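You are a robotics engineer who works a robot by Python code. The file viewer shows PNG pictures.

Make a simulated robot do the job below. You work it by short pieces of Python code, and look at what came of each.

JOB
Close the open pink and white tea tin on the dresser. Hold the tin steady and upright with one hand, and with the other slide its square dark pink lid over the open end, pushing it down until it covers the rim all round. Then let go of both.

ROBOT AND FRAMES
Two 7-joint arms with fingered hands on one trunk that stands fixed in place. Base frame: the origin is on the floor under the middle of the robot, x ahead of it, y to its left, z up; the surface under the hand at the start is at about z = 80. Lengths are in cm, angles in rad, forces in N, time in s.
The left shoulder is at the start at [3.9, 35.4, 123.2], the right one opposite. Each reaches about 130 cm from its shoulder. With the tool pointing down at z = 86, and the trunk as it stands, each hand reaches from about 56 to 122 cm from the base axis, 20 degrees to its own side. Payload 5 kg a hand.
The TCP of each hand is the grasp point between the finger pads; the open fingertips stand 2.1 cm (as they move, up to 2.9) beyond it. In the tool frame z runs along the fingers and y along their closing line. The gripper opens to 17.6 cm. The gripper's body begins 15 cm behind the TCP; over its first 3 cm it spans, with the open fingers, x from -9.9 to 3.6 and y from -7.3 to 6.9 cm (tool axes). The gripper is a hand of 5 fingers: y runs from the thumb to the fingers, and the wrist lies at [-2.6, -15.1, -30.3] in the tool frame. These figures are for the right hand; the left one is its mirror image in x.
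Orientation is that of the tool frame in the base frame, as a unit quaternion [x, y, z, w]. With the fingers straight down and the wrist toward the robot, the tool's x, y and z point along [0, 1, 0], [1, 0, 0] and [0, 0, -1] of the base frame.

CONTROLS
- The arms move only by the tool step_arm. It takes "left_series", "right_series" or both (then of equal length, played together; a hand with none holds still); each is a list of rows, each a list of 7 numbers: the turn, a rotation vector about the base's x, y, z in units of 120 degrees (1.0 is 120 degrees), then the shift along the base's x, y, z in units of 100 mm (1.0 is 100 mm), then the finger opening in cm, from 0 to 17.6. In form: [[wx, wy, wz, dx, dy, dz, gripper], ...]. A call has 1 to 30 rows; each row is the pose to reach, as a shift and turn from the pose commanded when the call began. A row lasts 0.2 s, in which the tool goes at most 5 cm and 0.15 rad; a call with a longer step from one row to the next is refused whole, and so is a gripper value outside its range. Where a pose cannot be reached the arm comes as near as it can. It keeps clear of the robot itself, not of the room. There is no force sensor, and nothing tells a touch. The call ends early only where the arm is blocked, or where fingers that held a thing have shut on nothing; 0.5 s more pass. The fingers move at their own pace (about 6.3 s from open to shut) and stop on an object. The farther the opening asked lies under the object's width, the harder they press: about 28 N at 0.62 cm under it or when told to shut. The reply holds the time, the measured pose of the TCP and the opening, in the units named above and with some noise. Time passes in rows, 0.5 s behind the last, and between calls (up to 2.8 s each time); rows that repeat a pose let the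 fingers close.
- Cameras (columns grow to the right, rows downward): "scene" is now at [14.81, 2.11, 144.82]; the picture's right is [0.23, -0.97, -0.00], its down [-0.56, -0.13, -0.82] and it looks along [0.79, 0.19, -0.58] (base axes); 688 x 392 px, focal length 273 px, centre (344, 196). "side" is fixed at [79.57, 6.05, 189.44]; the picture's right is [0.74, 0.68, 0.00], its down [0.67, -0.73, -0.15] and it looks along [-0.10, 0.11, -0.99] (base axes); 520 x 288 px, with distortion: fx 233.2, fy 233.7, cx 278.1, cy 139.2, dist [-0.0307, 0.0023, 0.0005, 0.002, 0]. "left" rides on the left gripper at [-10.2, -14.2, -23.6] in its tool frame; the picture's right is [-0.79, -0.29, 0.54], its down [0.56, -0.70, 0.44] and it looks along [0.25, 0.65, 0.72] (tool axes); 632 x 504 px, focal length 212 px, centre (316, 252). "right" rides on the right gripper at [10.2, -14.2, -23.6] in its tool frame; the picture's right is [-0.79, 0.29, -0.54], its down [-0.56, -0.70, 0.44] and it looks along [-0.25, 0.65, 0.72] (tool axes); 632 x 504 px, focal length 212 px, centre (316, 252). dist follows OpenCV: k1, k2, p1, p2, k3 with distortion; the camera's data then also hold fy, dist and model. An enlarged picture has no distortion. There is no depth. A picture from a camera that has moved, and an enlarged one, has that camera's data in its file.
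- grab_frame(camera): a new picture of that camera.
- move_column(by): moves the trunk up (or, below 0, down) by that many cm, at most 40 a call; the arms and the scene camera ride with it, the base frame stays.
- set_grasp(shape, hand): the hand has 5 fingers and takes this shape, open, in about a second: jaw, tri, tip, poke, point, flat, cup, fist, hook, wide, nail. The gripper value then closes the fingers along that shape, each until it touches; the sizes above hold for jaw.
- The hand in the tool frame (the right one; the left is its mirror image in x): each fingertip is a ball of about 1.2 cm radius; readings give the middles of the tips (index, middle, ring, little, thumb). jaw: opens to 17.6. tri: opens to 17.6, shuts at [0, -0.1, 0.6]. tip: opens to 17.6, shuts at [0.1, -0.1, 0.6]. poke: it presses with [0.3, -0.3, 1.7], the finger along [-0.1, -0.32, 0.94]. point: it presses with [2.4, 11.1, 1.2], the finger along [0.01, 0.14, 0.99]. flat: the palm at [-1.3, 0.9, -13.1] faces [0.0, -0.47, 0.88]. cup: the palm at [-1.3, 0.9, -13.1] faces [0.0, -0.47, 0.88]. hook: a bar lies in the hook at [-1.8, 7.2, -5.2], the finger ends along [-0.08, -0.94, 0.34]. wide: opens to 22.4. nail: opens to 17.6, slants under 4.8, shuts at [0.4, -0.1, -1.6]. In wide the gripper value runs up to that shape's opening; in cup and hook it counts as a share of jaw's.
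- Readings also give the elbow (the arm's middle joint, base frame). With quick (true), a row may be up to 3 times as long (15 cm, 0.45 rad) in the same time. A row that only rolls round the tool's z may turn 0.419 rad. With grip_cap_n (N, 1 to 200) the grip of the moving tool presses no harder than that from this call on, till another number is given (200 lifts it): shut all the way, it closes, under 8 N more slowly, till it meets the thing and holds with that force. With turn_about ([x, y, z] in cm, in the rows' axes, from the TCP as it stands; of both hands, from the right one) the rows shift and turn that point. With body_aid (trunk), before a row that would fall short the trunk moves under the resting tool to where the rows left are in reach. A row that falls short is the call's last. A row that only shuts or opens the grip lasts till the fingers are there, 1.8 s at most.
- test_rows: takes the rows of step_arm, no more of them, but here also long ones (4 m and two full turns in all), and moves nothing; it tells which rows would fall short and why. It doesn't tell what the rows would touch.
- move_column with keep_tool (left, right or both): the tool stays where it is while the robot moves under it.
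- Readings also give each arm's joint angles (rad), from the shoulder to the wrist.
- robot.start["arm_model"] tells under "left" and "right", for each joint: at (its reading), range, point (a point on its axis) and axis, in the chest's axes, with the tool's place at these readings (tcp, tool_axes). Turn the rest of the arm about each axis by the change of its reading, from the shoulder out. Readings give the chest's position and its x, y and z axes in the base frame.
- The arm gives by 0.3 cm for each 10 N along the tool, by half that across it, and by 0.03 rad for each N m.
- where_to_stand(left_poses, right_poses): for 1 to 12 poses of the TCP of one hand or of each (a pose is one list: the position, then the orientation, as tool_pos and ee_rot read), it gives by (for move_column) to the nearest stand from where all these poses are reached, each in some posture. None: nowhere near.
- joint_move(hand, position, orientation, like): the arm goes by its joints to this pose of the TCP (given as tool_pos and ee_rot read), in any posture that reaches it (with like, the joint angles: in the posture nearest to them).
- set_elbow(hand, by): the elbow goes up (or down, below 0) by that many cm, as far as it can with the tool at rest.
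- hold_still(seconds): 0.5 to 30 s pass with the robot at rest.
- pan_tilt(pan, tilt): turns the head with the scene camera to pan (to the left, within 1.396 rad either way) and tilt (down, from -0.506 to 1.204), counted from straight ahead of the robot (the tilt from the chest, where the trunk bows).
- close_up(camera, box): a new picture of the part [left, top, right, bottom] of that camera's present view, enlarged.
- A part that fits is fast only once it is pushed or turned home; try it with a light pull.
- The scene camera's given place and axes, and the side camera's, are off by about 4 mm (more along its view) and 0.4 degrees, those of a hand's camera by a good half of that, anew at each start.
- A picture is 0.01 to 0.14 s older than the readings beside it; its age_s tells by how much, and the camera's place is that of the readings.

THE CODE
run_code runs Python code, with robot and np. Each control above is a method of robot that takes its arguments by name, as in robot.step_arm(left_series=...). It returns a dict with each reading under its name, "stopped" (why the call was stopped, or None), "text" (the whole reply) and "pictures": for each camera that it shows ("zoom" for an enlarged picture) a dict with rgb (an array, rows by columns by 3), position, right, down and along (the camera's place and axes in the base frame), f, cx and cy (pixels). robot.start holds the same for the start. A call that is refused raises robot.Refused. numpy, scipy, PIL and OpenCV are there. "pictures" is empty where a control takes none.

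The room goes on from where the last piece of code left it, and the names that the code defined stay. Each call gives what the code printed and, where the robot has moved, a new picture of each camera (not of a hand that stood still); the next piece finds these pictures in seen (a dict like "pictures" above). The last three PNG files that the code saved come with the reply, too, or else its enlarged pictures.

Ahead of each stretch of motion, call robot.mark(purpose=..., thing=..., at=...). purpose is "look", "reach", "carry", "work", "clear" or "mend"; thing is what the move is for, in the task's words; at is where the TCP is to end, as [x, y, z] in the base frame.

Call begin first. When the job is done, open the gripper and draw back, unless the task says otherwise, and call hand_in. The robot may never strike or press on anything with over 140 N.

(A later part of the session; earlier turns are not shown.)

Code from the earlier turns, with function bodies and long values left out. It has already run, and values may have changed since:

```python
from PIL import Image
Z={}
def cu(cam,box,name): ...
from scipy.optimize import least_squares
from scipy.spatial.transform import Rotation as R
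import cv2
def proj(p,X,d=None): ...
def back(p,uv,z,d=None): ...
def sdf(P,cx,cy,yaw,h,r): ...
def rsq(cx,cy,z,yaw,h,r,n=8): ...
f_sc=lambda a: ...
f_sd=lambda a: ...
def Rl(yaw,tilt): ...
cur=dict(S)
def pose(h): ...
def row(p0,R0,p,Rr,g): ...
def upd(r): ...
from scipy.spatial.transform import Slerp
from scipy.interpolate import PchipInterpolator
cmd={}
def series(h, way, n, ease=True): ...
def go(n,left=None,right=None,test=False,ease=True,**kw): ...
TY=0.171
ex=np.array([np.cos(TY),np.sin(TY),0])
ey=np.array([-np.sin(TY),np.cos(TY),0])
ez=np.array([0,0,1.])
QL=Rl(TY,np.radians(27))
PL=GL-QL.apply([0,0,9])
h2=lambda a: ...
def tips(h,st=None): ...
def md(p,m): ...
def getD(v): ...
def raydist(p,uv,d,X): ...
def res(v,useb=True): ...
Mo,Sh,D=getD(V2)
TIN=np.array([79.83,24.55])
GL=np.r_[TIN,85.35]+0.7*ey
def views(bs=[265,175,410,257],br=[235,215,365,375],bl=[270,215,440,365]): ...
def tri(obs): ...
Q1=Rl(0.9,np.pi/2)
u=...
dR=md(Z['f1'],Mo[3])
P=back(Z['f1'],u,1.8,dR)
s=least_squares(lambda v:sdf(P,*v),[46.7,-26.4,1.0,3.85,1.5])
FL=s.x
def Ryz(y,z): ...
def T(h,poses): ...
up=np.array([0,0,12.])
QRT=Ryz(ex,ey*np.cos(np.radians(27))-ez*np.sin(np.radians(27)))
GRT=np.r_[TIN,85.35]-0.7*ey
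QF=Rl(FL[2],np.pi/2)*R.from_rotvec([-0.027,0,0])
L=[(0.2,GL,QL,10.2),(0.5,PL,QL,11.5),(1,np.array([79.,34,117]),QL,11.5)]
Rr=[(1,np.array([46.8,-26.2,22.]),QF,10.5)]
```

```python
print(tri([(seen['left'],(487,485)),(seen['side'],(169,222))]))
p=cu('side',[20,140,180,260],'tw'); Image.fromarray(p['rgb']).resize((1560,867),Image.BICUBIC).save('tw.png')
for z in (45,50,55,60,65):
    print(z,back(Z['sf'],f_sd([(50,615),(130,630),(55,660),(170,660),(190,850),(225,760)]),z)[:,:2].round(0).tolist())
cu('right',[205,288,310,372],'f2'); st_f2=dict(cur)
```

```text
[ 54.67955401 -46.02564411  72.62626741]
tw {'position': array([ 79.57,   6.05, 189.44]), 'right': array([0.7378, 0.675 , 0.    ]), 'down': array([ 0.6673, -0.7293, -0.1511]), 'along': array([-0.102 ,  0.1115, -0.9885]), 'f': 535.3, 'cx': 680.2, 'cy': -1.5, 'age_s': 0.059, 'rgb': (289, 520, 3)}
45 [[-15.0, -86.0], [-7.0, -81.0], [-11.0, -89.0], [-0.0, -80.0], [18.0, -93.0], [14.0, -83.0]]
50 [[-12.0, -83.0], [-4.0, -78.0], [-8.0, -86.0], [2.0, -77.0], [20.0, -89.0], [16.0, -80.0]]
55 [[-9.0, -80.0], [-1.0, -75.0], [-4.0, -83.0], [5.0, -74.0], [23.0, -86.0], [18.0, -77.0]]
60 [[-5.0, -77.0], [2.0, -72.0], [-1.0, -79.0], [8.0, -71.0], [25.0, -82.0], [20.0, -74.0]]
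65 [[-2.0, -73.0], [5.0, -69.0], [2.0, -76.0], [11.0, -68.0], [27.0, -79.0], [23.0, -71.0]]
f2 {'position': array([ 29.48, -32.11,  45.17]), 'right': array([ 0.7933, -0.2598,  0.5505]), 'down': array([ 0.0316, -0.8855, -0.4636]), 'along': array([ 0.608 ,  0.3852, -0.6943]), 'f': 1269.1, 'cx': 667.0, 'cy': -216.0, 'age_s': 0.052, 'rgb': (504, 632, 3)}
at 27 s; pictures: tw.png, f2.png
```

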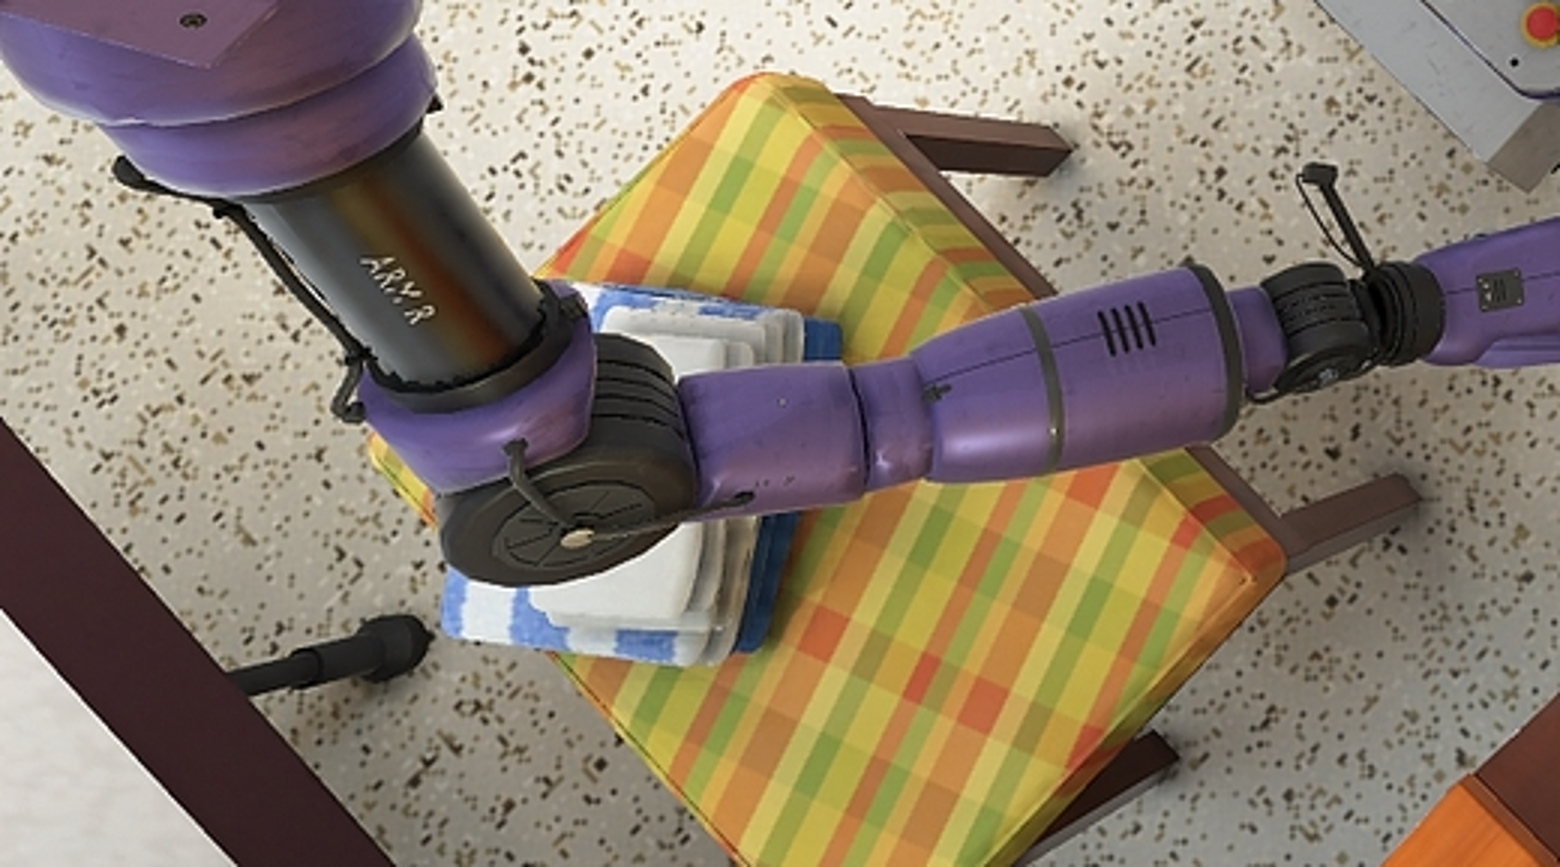

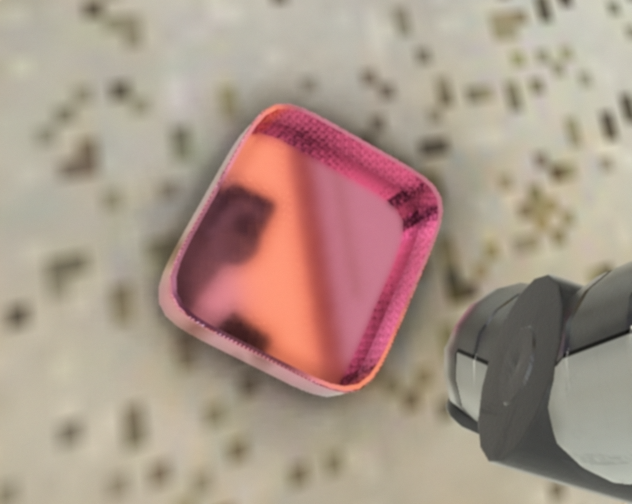

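```python
r=upd(robot.move_column(by=-10))
p,q=pose('right'); print(p-cmd['right'][0], pose('left')[0]-cmd['left'][0])
for h in cmd: cmd[h][0]=cmd[h][0]-[0,0,10]
p=cu('right',[225,265,335,355],'f3'); st_f3=dict(cur); Image.fromarray(p['rgb']).resize((1264,1008),Image.BICUBIC).save('f3.png')
```

```text
clock: 28.5
left_tool_pos: [78.91, 34.09, 107.26]
left_ee_rot: [0.549, 0.654, -0.336, 0.398]
left_opening: 11.41
left_shape: tri
left_fingertips: [[-1.54, 6.91, 0.7], [1.51, 6.92, 0.64], [4.28, -1.18, -9.72], [6.45, -1.49, -10.83], [0.0, -7.03, 0.43]]
left_joint angles: [0.731, 0.773, 0.012, 2.012, 1.318, -1.25, 1.108]
left_elbow: [28.44, 70.48, 85.17]
right_tool_pos: [46.82, -26.22, 12.16]
right_ee_rot: [0.317, 0.948, 0.013, 0.005]
right_opening: 10.6
right_shape: tri
right_fingertips: [[1.47, 6.49, 0.76], [-1.43, 6.61, 0.69], [-4.37, -1.22, -9.66], [-6.4, -1.39, -10.83], [-0.02, -6.67, 0.5]]
right_joint angles: [0.468, 0.73, -1.388, 1.405, 0.37, -0.161, 0.278]
right_elbow: [19.06, -66.17, 75.62]
trunk travel left (down, up): [-29.2, 50.9]
chest position: [5.18, -0.09, 113.22]
chest axes: [[0.9879, 0.0, -0.155], [0.0, 1.0, 0.0], [0.155, 0.0, 0.9879]]
head pan, tilt: [0.199, 0.948]
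[ 0.02 -0.02 -9.84] [-0.09  0.09 -9.74]
f3 {'position': array([ 29.63, -32.08,  35.4 ]), 'right': array([ 0.7957, -0.2569,  0.5485]), 'down': array([ 0.0327, -0.8861, -0.4625]), 'along': array([ 0.6047,  0.3859, -0.6966]), 'f': 1184.5, 'cx': 517.6, 'cy': -72.8, 'age_s': 0.025, 'rgb': (504, 632, 3)}
at 29 s; pictures: scene, right, left, side, f3.png
```

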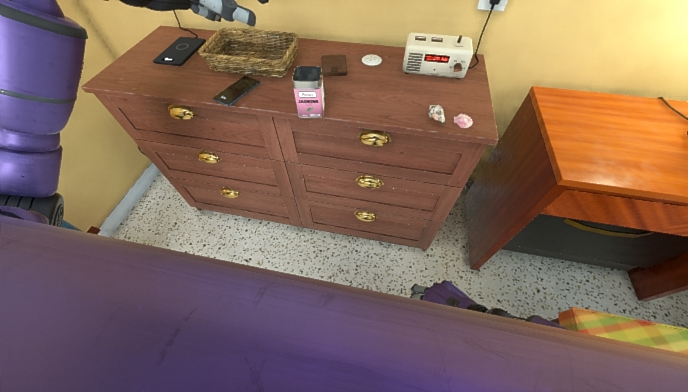

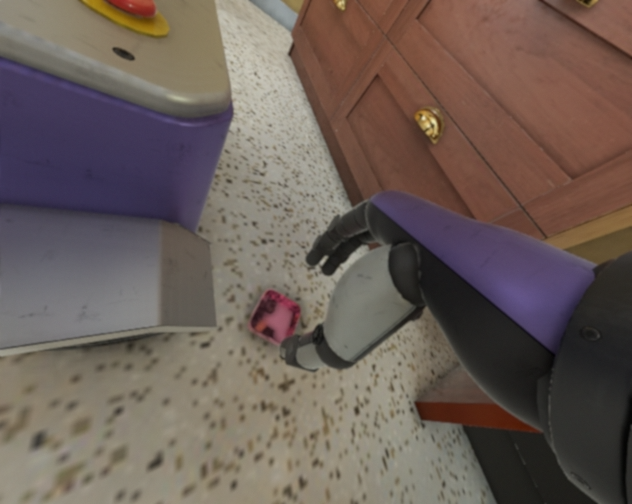

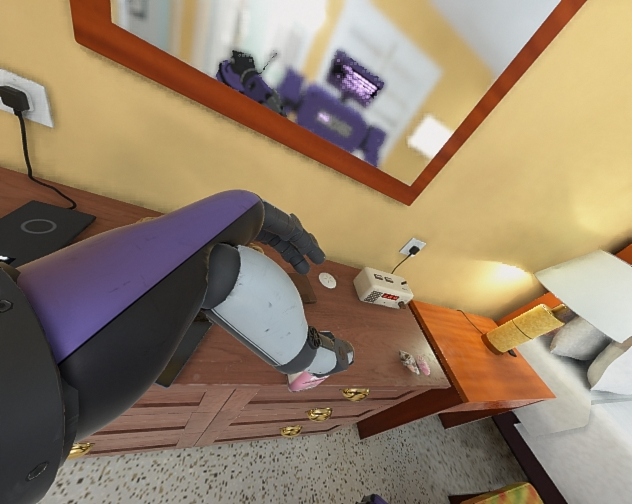

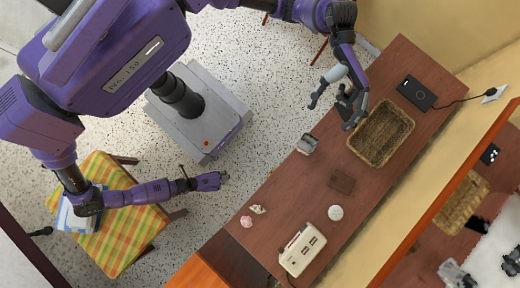

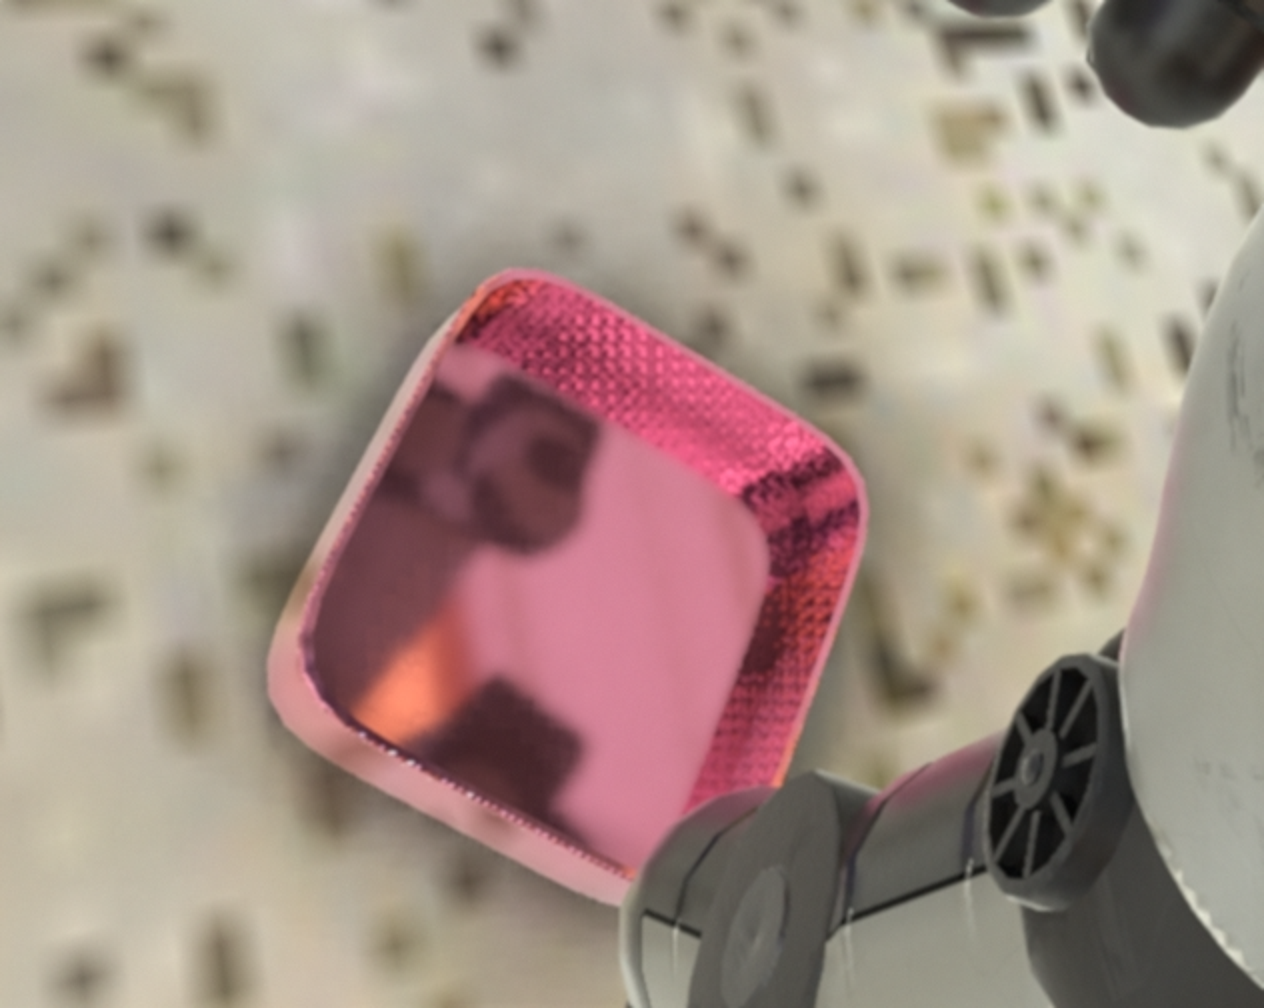

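```python
u3=h2([(520,268),(560,278),(640,322),(740,381),(820,430),(855,465),(868,510),(855,575),(825,660),(795,750),(485,283),(440,343),(385,450),(330,555),(300,640),(310,690),(350,732),(450,792),(550,843),(620,876)])
b3=h2([(425,345),(370,445),(310,560),(272,640),(268,690),(300,742),(400,799),(500,854),(600,900)])
u2=np.array([(282,103),(305,110),(360,143),(420,180),(441,208),(433,250),(405,315),(378,372),(350,391),(320,383),(260,355),(200,325),(173,293),(180,255),(215,190),(255,122)])+0.5
for n,u in (('f3',u3),('f2',u2)):
    d=md(Z[n],Mo[3]); P=back(Z[n],u,1.8,d)
    s=least_squares(lambda v:sdf(P,*v),[46.7,-26.4,1.0,3.85,1.5]); print(n,s.x.round(3),np.abs(s.fun).max())
    if n=='f3':
        FL=s.x
        s2=least_squares(lambda v:sdf(back(Z[n],b3,v[0],d),FL[0],FL[1],FL[2],FL[3]-v[1],FL[4]-v[1]),[0.2,0.05]); print('wall foot',s2.x)
print(cmd['right'][0],pose('right')[0],(pose('right')[1]*cmd['right'][1].inv()).as_rotvec())
```

```text
f3 [ 46.665 -26.034   0.932   3.887   1.5  ] 0.04687441247098745
wall foot [0.25039793 0.05613881]
f2 [ 46.691 -26.139   0.913   3.823   1.376] 0.11239105356135659
[ 46.8 -26.2  12. ] [ 46.82 -26.22  12.16] [-7.61796755e-05 -1.49402348e-03  1.34705274e-03]
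at 29 s; pictures: none, as the robot has not moved
```

```python
QF=Rl(0.925,np.pi/2)*R.from_rotvec([-0.027,0,0]); GF=np.array([46.72,-26.02,1.95])
W=[(0.55,GF+[0,0,2.6],QF,10.2),(1,GF,QF,9.0)]
if 'every row is in reach' in go(10,None,W,test=True): r=go(10,None,W)
def v1(cam,box,n):
    p=robot.close_up(camera=cam,box=box)['pictures']['zoom']; Z[n]=p; p['st']=dict(cur)
    Image.fromarray(p['rgb']).resize((p['rgb'].shape[1]*2,p['rgb'].shape[0]*2),Image.BICUBIC).save(n+'.png'); return p
BR=[240,245,375,360]
v1('right',BR,'f4'); print(tips('right').round(2))
```

```text
every row is in reach
right fingertips at the last pose, as now bent (base frame): [[49.4, -19.9, 1.6], [51.9, -21.6, 1.6], [49.3, -29.9, 11.7], [50.8, -31.3, 12.8], [42.7, -31.4, 1.4]]
clock: 30.8
left_tool_pos: [78.97, 34.01, 107.09]
left_ee_rot: [0.549, 0.653, -0.338, 0.397]
left_opening: 11.41
left_shape: tri
left_fingertips: [[-1.54, 6.91, 0.7], [1.51, 6.92, 0.64], [4.28, -1.18, -9.72], [6.45, -1.49, -10.83], [0.0, -7.03, 0.43]]
left_joint angles: [0.728, 0.771, 0.014, 2.012, 1.318, -1.248, 1.108]
left_elbow: [28.26, 70.21, 85.46]
right_tool_pos: [46.61, -26.08, 2.26]
right_ee_rot: [0.317, 0.948, 0.012, 0.003]
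right_opening: 8.92
right_shape: tri
right_fingertips: [[1.47, 5.71, 0.69], [-1.52, 5.72, 0.78], [-4.35, -1.16, -9.71], [-6.35, -1.47, -10.75], [0.03, -5.87, 0.45]]
right_joint angles: [0.497, 0.548, -1.492, 1.03, 0.405, 0.047, 0.272]
right_elbow: [21.47, -58.2, 71.24]
right joints allow a turn about the tool's z of: [0.0, -1.396]
trunk travel left (down, up): [-29.2, 50.9]
chest position: [5.19, -0.07, 113.2]
chest axes: [[0.9879, 0.0, -0.1552], [0.0, 1.0, -0.0001], [0.1552, 0.0001, 0.9879]]
head pan, tilt: [0.199, 0.948]
left err [-0.03  0.01  0.09] [ 0.0014  0.0058 -0.0018]
right err [-0.11 -0.06  0.31] [-0.0007  0.0029  0.0004]
stopped None
[[ 48.88 -20.62   1.71]
 [ 51.27 -22.41   1.62]
 [ 49.26 -29.83  11.93]
 [ 50.66 -31.3   12.96]
 [ 43.06 -30.74   1.67]]
at 31 s; pictures: scene, right, side, f4.png
```

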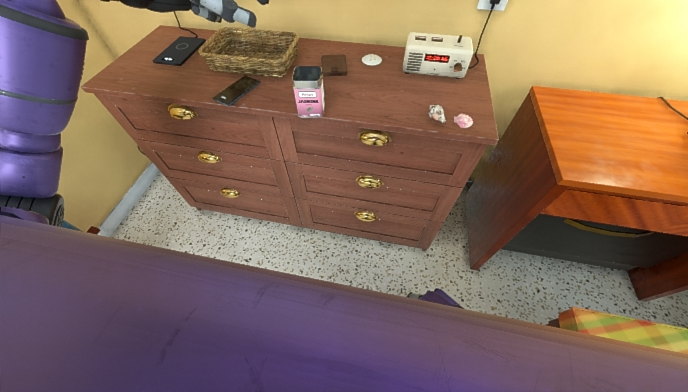

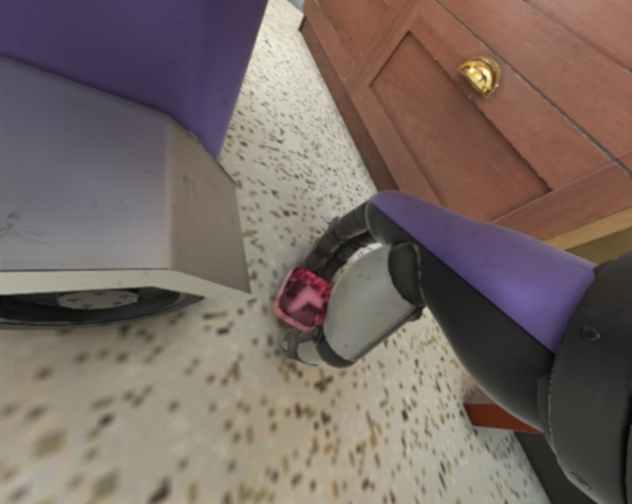

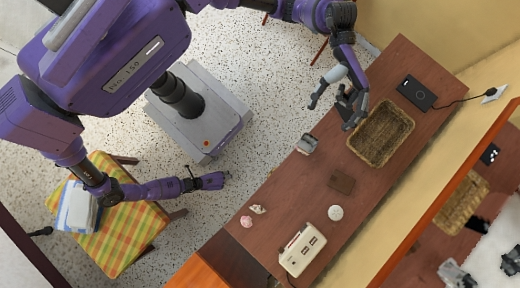

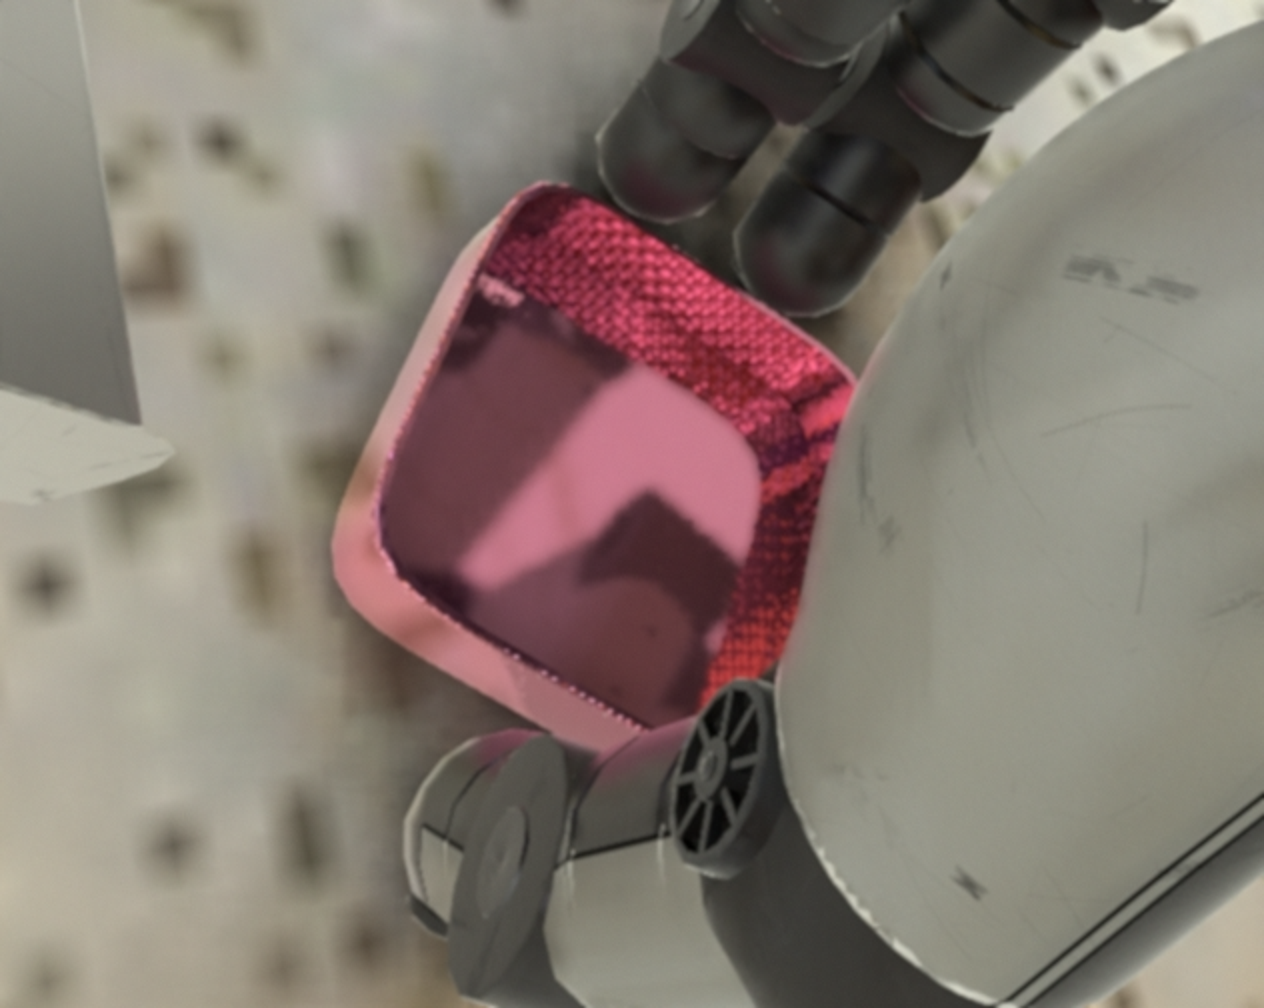

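```python
GF=GF+[0.05,0.03,-0.3]
r=go(2,None,[(1,GF,QF,8.3)],ease=False)
v1('right',BR,'f5'); print(tips('right').round(2))
def relmotion(a,b,mask):
    ga,gb=[cv2.cvtColor(x['rgb'],cv2.COLOR_RGB2GRAY) for x in (a,b)]
    pts=cv2.goodFeaturesToTrack(ga,300,0.02,8,mask=mask)
    q,stt,e=cv2.calcOpticalFlowPyrLK(ga,gb,pts,None,winSize=(25,25))
    pts=pts[stt[:,0]==1,0]; q=q[stt[:,0]==1,0]
    X=back(a,pts+.5,0)
    s=least_squares(lambda d:(proj(a,X,d)-(q+.5)).ravel(),np.zeros(6),loss='soft_l1',f_scale=0.3)
    t=np.array(a['st']['right_tool_pos'])
    print(len(pts),np.median(np.abs(s.fun)),'cam',s.x.round(4),'tcp',(s.x[:3]+np.cross(s.x[3:],t-a['position'])).round(3))
m=np.zeros((504,632),np.uint8); m[10:200,75:190]=255; m[10:80,190:290]=255; m[270:495,10:150]=255; m[350:495,150:190]=255
relmotion(Z['f4'],Z['f5'],m)
```

```text
clock: 31.7
left_tool_pos: [78.97, 34.01, 107.07]
left_ee_rot: [0.549, 0.653, -0.338, 0.397]
left_opening: 11.41
left_shape: tri
left_fingertips: [[-1.54, 6.91, 0.7], [1.51, 6.92, 0.64], [4.28, -1.18, -9.72], [6.45, -1.49, -10.83], [0.0, -7.03, 0.43]]
left_joint angles: [0.728, 0.771, 0.014, 2.012, 1.318, -1.248, 1.108]
left_elbow: [28.55, 70.2, 85.57]
right_tool_pos: [46.62, -26.19, 2.15]
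right_ee_rot: [0.317, 0.948, 0.004, -0.001]
right_opening: 8.12
right_shape: tri
right_fingertips: [[1.49, 5.23, 0.66], [-1.55, 5.15, 0.65], [-4.3, -1.25, -10.03], [-6.33, -1.38, -11.04], [-0.08, -5.56, 0.43]]
right_joint angles: [0.508, 0.546, -1.506, 1.033, 0.41, 0.026, 0.279]
right_elbow: [21.78, -58.42, 71.65]
right joints allow a turn about the tool's z of: [0.0, -1.222]
trunk travel left (down, up): [-29.2, 50.9]
chest position: [5.19, -0.06, 113.19]
chest axes: [[0.9879, 0.0, -0.1552], [0.0, 1.0, -0.0002], [0.1552, 0.0002, 0.9879]]
head pan, tilt: [0.199, 0.948]
left err [-0.03  0.01  0.07] [ 0.0014  0.0058 -0.0018]
right err [-0.15 -0.2   0.5 ] [-0.0133  0.0156  0.0005]
stopped None
[[ 48.58 -21.11   1.53]
 [ 50.96 -23.     1.53]
 [ 49.3  -29.86  12.15]
 [ 50.84 -31.19  13.15]
 [ 43.34 -30.68   1.68]]
233 5.105627353463305 cam [-1.1194  1.5454  0.3589 -0.0586 -0.0358 -0.0141] tcp [-0.204 -0.056  0.62 ]
at 32 s; pictures: scene, right, side, f5.png
```

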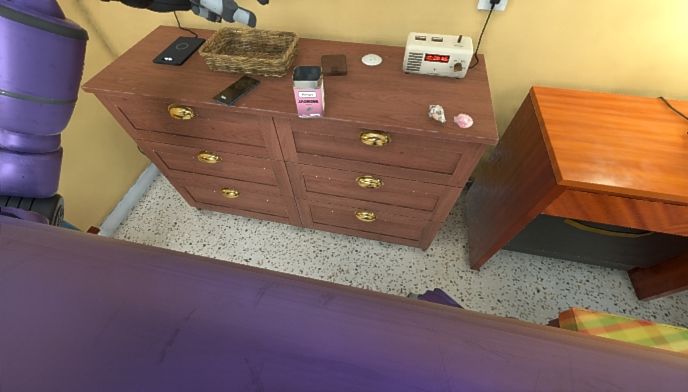

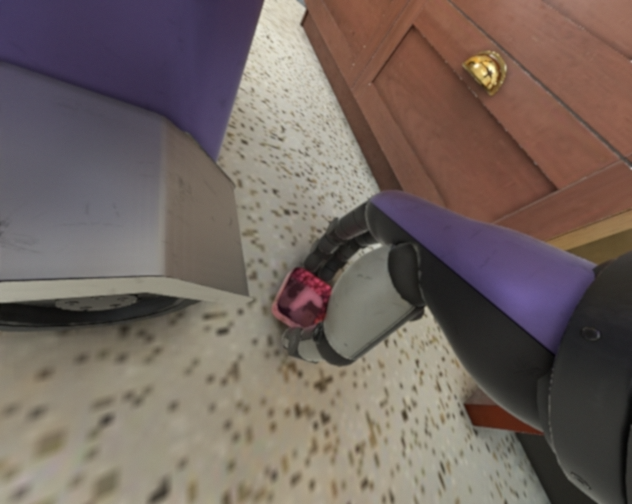

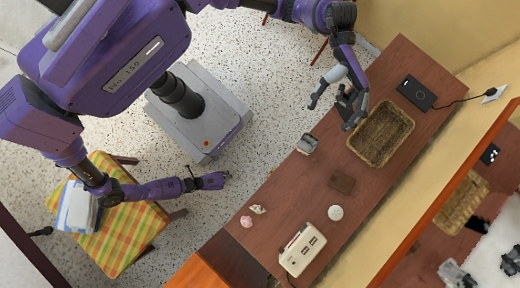

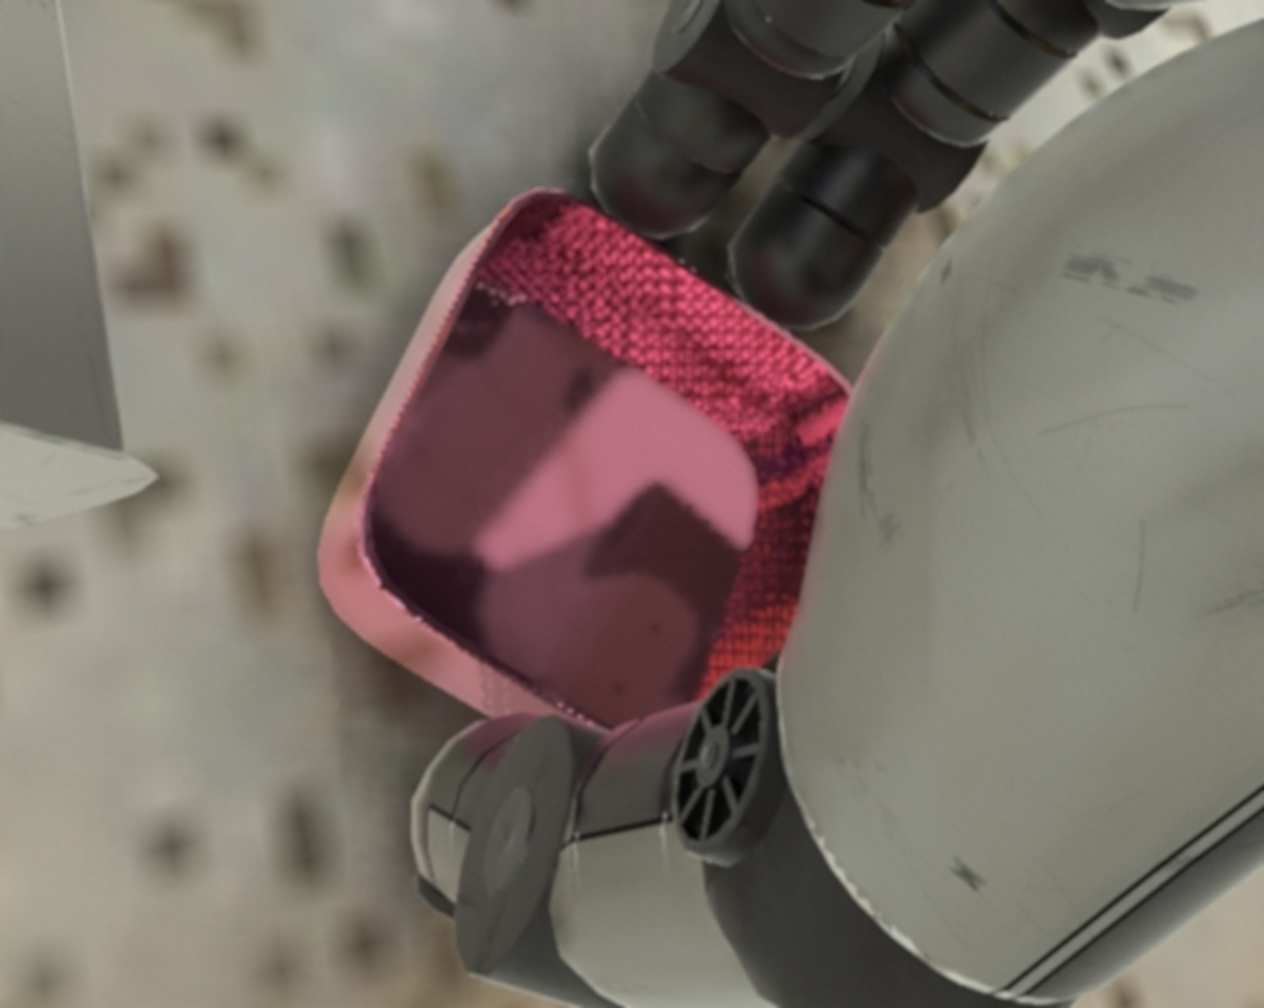

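```python
QF=Rl(0.925,np.pi/2)*R.from_rotvec([0.008,0,0]); GF=np.array([46.70,-26.10,1.86])
r=go(8,None,[(0.25,GF,QF,8.3),(0.6,GF,QF,6.6),(1,GF,QF,6.6)],ease=False,grip_cap_n=6)
v1('right',BR,'f6'); print(tips('right').round(2))
```

```text
clock: 34.0
left_tool_pos: [78.97, 34.0, 107.09]
left_ee_rot: [0.549, 0.653, -0.338, 0.397]
left_opening: 11.41
left_shape: tri
left_fingertips: [[-1.54, 6.91, 0.7], [1.51, 6.92, 0.64], [4.28, -1.18, -9.72], [6.45, -1.49, -10.83], [0.0, -7.03, 0.43]]
left_joint angles: [0.73, 0.771, 0.014, 2.012, 1.318, -1.248, 1.108]
left_elbow: [28.43, 70.01, 85.44]
right_tool_pos: [46.66, -26.05, 2.09]
right_ee_rot: [0.316, 0.949, -0.003, -0.002]
right_opening: 7.76
right_shape: tri
right_fingertips: [[1.49, 5.23, 0.66], [-1.48, 5.1, 0.62], [-4.42, -0.94, -11.4], [-6.41, -0.99, -12.37], [-0.04, -5.19, 0.5]]
right_joint angles: [0.51, 0.546, -1.504, 1.04, 0.407, 0.005, 0.283]
right_elbow: [21.63, -58.34, 71.5]
right joints allow a turn about the tool's z of: [0.0, -1.222]
trunk travel left (down, up): [-29.2, 50.9]
chest position: [5.2, -0.07, 113.19]
chest axes: [[0.9879, 0.0, -0.1554], [0.0, 1.0, -0.0001], [0.1554, 0.0001, 0.9879]]
head pan, tilt: [0.199, 0.948]
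left err [-0.03  0.    0.09] [ 0.0014  0.0058 -0.0018]
right err [-0.04  0.05  0.23] [0.002  0.0009 0.0029]
stopped None
[[ 48.6  -20.97   1.4 ]
 [ 50.9  -22.86   1.43]
 [ 49.7  -29.4   13.49]
 [ 51.27 -30.63  14.45]
 [ 43.58 -30.23   1.63]]
at 34 s; pictures: scene, right, side, f6.png
```

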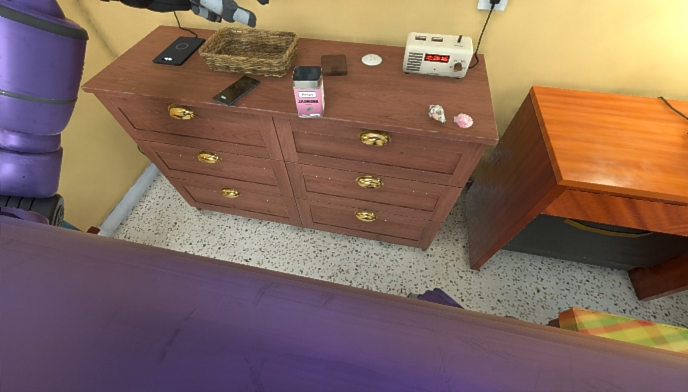

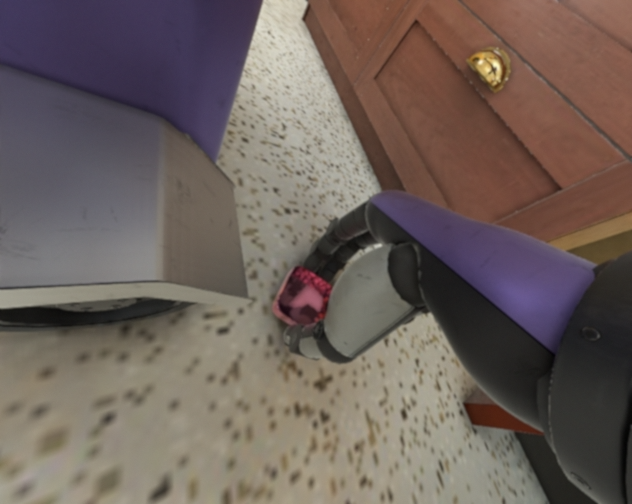

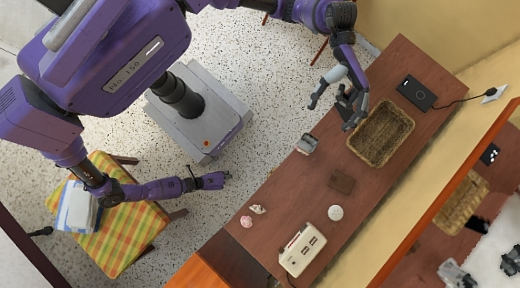

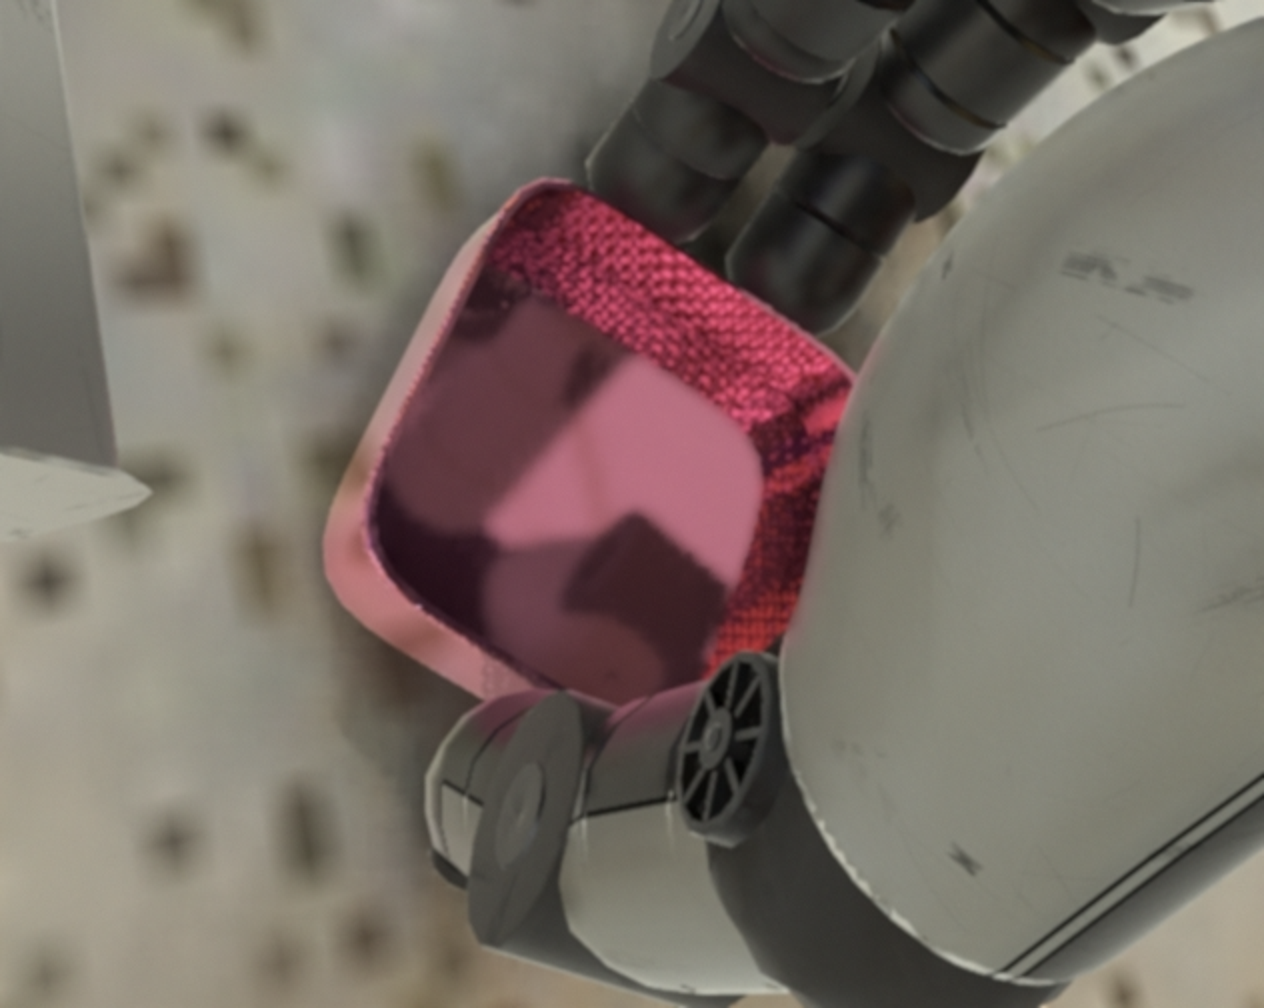

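```python
r=go(5,None,[(1,GF+[0.15,0,1.6],QF,6.6)])
v1('right',BR,'f7')
```

```text
clock: 35.4
left_tool_pos: [78.98, 33.99, 107.09]
left_ee_rot: [0.549, 0.653, -0.338, 0.397]
left_opening: 11.41
left_shape: tri
left_fingertips: [[-1.54, 6.91, 0.7], [1.51, 6.92, 0.64], [4.28, -1.18, -9.72], [6.45, -1.49, -10.83], [0.0, -7.03, 0.43]]
left_joint angles: [0.73, 0.771, 0.014, 2.012, 1.318, -1.248, 1.108]
left_elbow: [28.43, 70.01, 85.44]
right_tool_pos: [46.96, -26.19, 3.55]
right_ee_rot: [0.316, 0.949, -0.002, -0.001]
right_opening: 7.67
right_shape: tri
right_fingertips: [[1.59, 5.07, 0.67], [-1.48, 5.1, 0.62], [-4.4, -0.76, -11.46], [-6.41, -0.99, -12.37], [-0.12, -5.26, 0.64]]
right_joint angles: [0.508, 0.574, -1.489, 1.1, 0.4, -0.026, 0.283]
right_elbow: [21.78, -59.59, 72.03]
right joints allow a turn about the tool's z of: [0.0, -1.571]
trunk travel left (down, up): [-29.2, 50.9]
chest position: [5.21, -0.08, 113.18]
chest axes: [[0.9878, 0.0, -0.1554], [0.0, 1.0, -0.0001], [0.1554, 0.0001, 0.9878]]
head pan, tilt: [0.199, 0.948]
left err [-0.02 -0.01  0.09] [ 0.0014  0.0058 -0.0018]
right err [ 0.11 -0.09  0.09] [ 0.0032 -0.0016  0.0029]
stopped None
at 35 s; pictures: scene, right, side, f7.png
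```

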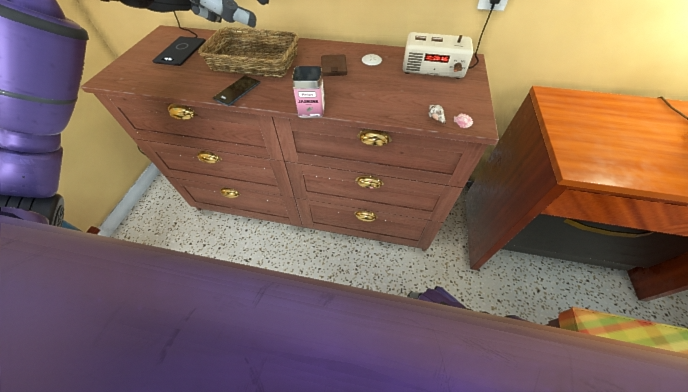

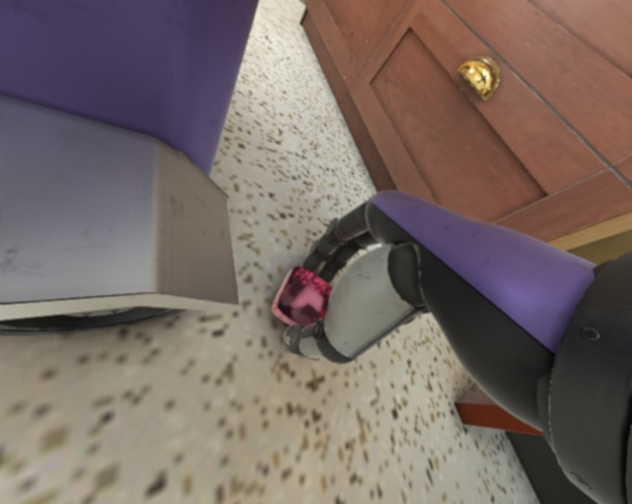

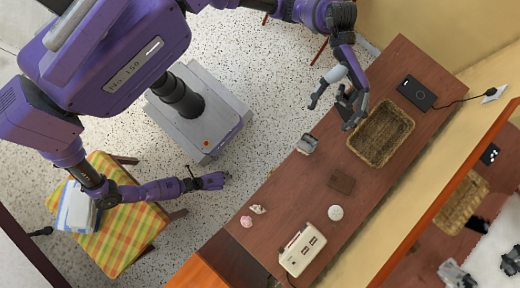

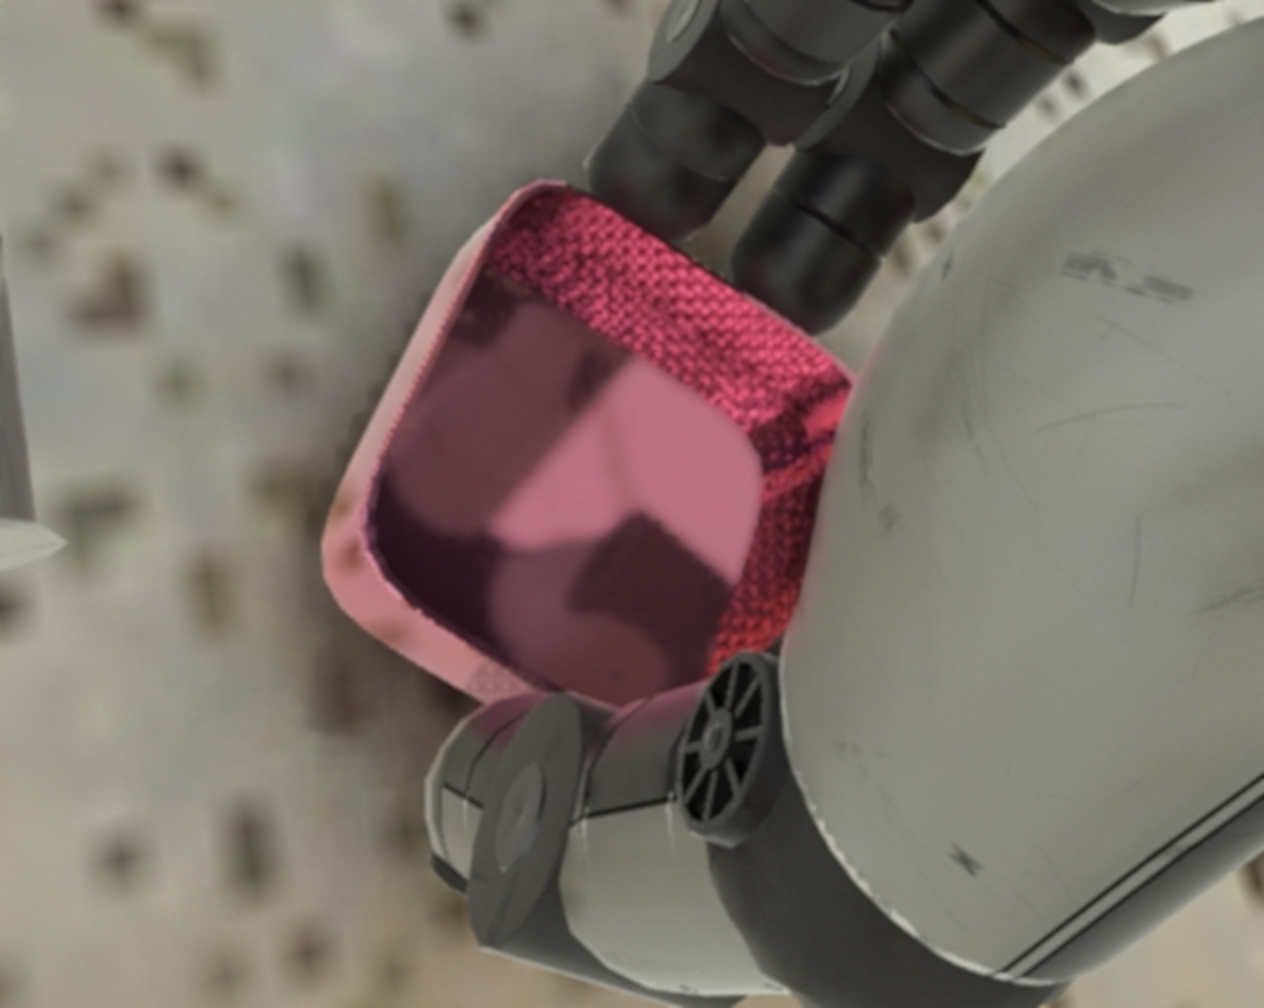

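```python
r=robot.pan_tilt(pan=0.2,tilt=0.36); cur.update({k:v for k,v in r.items() if k!='pictures'}); print(cur['clock'],cur['right_opening'],cur['right_fingertips'])
v1('right',BR,'f8')
def shift(a,b,boxes=((240,85,330,125),(160,240,215,320),(270,245,370,320),(360,140,425,190),(212,345,330,470))):
    out=[]
    for l,t,rr,bb in boxes:
        A=Z[a]['rgb'].astype(np.float32); B=Z[b]['rgb'].astype(np.float32)
        m=cv2.matchTemplate(B[t-15:bb+15,l-15:rr+15],A[t:bb,l:rr],cv2.TM_CCOEFF_NORMED)
        m=cv2.resize(m,None,fx=10,fy=10,interpolation=cv2.INTER_CUBIC); y,x=np.unravel_index(m.argmax(),m.shape)
        out.append((round((x+.5)/10-15.5,1),round((y+.5)/10-15.5,1),round(float(m.max()),2)))
    print(a,b,np.array(out).tolist())
shift('f6','f7'); shift('f7','f8')
```

```text
36.8 7.67 [[1.59, 5.07, 0.67], [-1.45, 5.1, 0.75], [-4.3, -0.75, -11.52], [-6.61, -0.97, -12.29], [-0.02, -5.21, 0.5]]
f6 f7 [[-0.6, 0.6, 0.98], [-0.6, 1.6, 0.96], [2.4, -0.6, 0.99], [-0.3, 0.3, 0.95], [-0.2, 1.1, 0.98]]
f7 f8 [[0.2, -0.6, 0.98], [0.4, -1.4, 0.99], [-7.4, 2.4, 0.99], [-0.4, 0.3, 0.97], [-0.3, -0.2, 0.99]]
at 37 s; pictures: scene, side, f8.png
```

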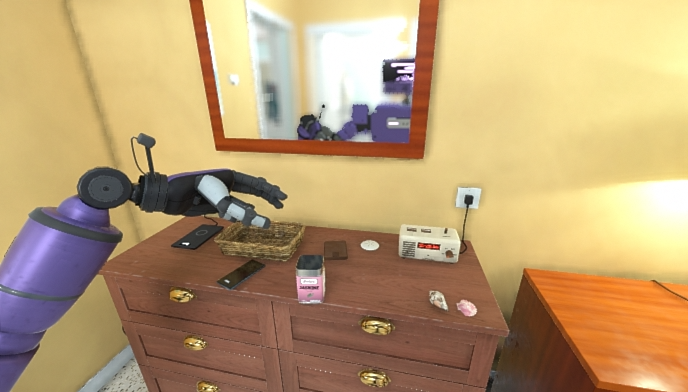

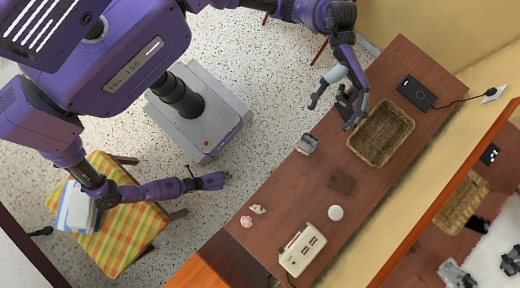

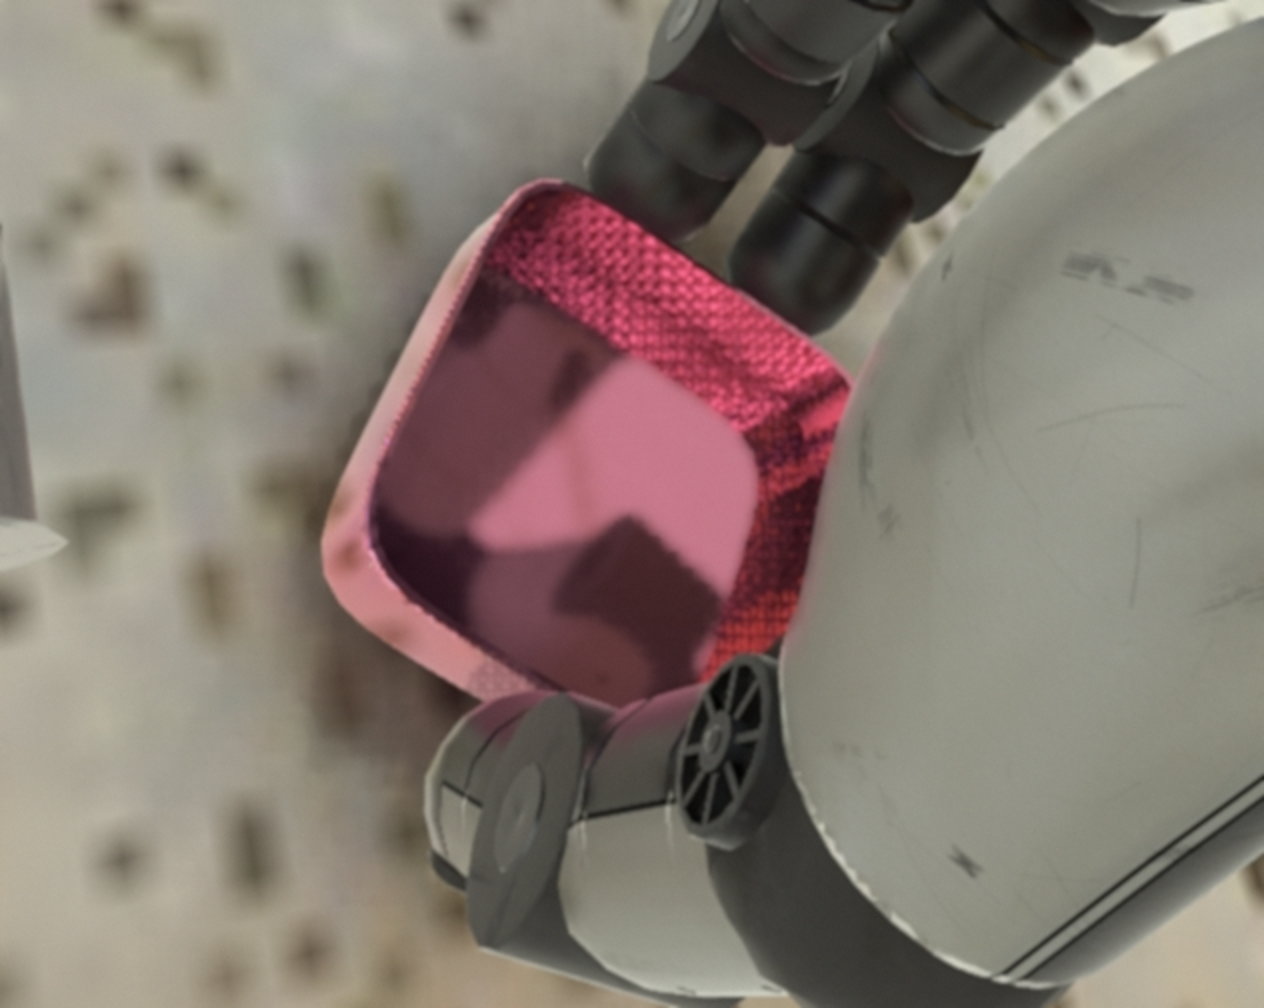

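```python
from scipy.interpolate import CubicSpline
def smooth(h,pts,rots,g,n,ramp=3):
    # pts: waypoints after the start; rots: [(share of the way, rot)]; gives one waypoint per row
    P=np.array([cmd[h][0]]+list(pts),float); d=np.r_[0,np.cumsum(np.linalg.norm(np.diff(P,axis=0),axis=1))]
    f=PchipInterpolator(d,P); dd=np.linspace(0,d[-1],500); s=np.r_[0,np.cumsum(np.linalg.norm(np.diff(f(dd),axis=0),axis=1))]
    v=np.minimum(1,np.minimum(np.arange(1,n+1),np.arange(n,0,-1))/ramp); u=np.clip(np.cumsum(v)/v.sum(),0,1)
    Q=Slerp([0]+[a for a,b in rots],R.concatenate([cmd[h][1]]+[b for a,b in rots]))
    W=[((i+1)/n,f(np.interp(u[i]*s[-1],s,dd)),Q(u[i]),g if np.isscalar(g) else float(np.interp(u[i],*g))) for i in range(n)]
    print(h,'len',s[-1].round(1),'step',(s[-1]/v.sum()).round(2),'turn',max((W[i+1][2]*W[i][2].inv()).magnitude() for i in range(n-1)))
    return W
c45=np.sqrt(.5)
qR=Ryz([c45,0,c45],[0,1,0]); qL=Ryz([c45,0,-c45],[0,-1,0]); HO=np.array([88.,6,109])
WR=smooth('right',[[49,-25,15],[53,-19,45],[58,-10,78],[67,-2,101],HO],[(0.08,QF),(0.7,qR),(1,qR)],6.6,30)
WL=smooth('left',[HO+[0,7,0]],[(1,qL)],10.5,30,ramp=10)
t=go(30,WL,WR,test=True,ease=False)
for w in WR[::3]: print(w[1].round(0),(w[1]+w[2].apply([-2.6,-15.1,-30.3])).round(0),(w[1]+w[2].apply([10.2,-14.2,-23.6])).round(0),(w[1]+w[2].apply([-10,8,-12])).round(0))
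```

```text
right len 127.7 step 4.56 turn 0.09111120148740698
left len 22.9 step 1.09 turn 0.042361188857622675
every row is in reach
left fingertips at the last pose, as now bent (base frame): [[93.8, 12.3, 105.3], [91.7, 12.3, 103.2], [84.0, 22.8, 106.9], [82.3, 23.9, 105.7], [82.9, 12.6, 114.2]]
right fingertips at the last pose, as now bent (base frame): [[90.4, 6.7, 113.9], [92.6, 6.7, 111.7], [90.4, -5.5, 105.5], [91.9, -6.3, 103.7], [84.3, 6.5, 105.5]]
[ 47. -26.   5.] [ 40. -39.  35.] [ 31. -31.  29.] [ 60. -26.  17.]
[ 49. -25.  17.] [ 42. -40.  46.] [ 33. -31.  40.] [ 62. -25.  29.]
[ 51. -22.  30.] [ 44. -45.  55.] [ 35. -35.  51.] [ 64. -26.  41.]
[ 53. -19.  43.] [ 46. -48.  61.] [ 37. -37.  61.] [ 66. -26.  53.]
[ 55. -16.  57.] [ 47. -48.  66.] [ 38. -37.  69.] [ 68. -25.  64.]
[ 56. -12.  70.] [ 49. -46.  70.] [ 40. -36.  76.] [ 69. -24.  74.]
[59. -9. 83.] [ 51. -41.  74.] [ 42. -33.  83.] [ 72. -21.  83.]
[63. -5. 95.] [ 54. -35.  82.] [ 46. -28.  92.] [ 76. -17.  94.]
[ 71.   0. 104.] [ 63. -30.  92.] [ 54. -23. 101.] [ 84. -12. 103.]
[ 84.   5. 108.] [ 75. -26.  96.] [ 66. -19. 106.] [ 96.  -7. 107.]
at 37 s; pictures: scene, side
```

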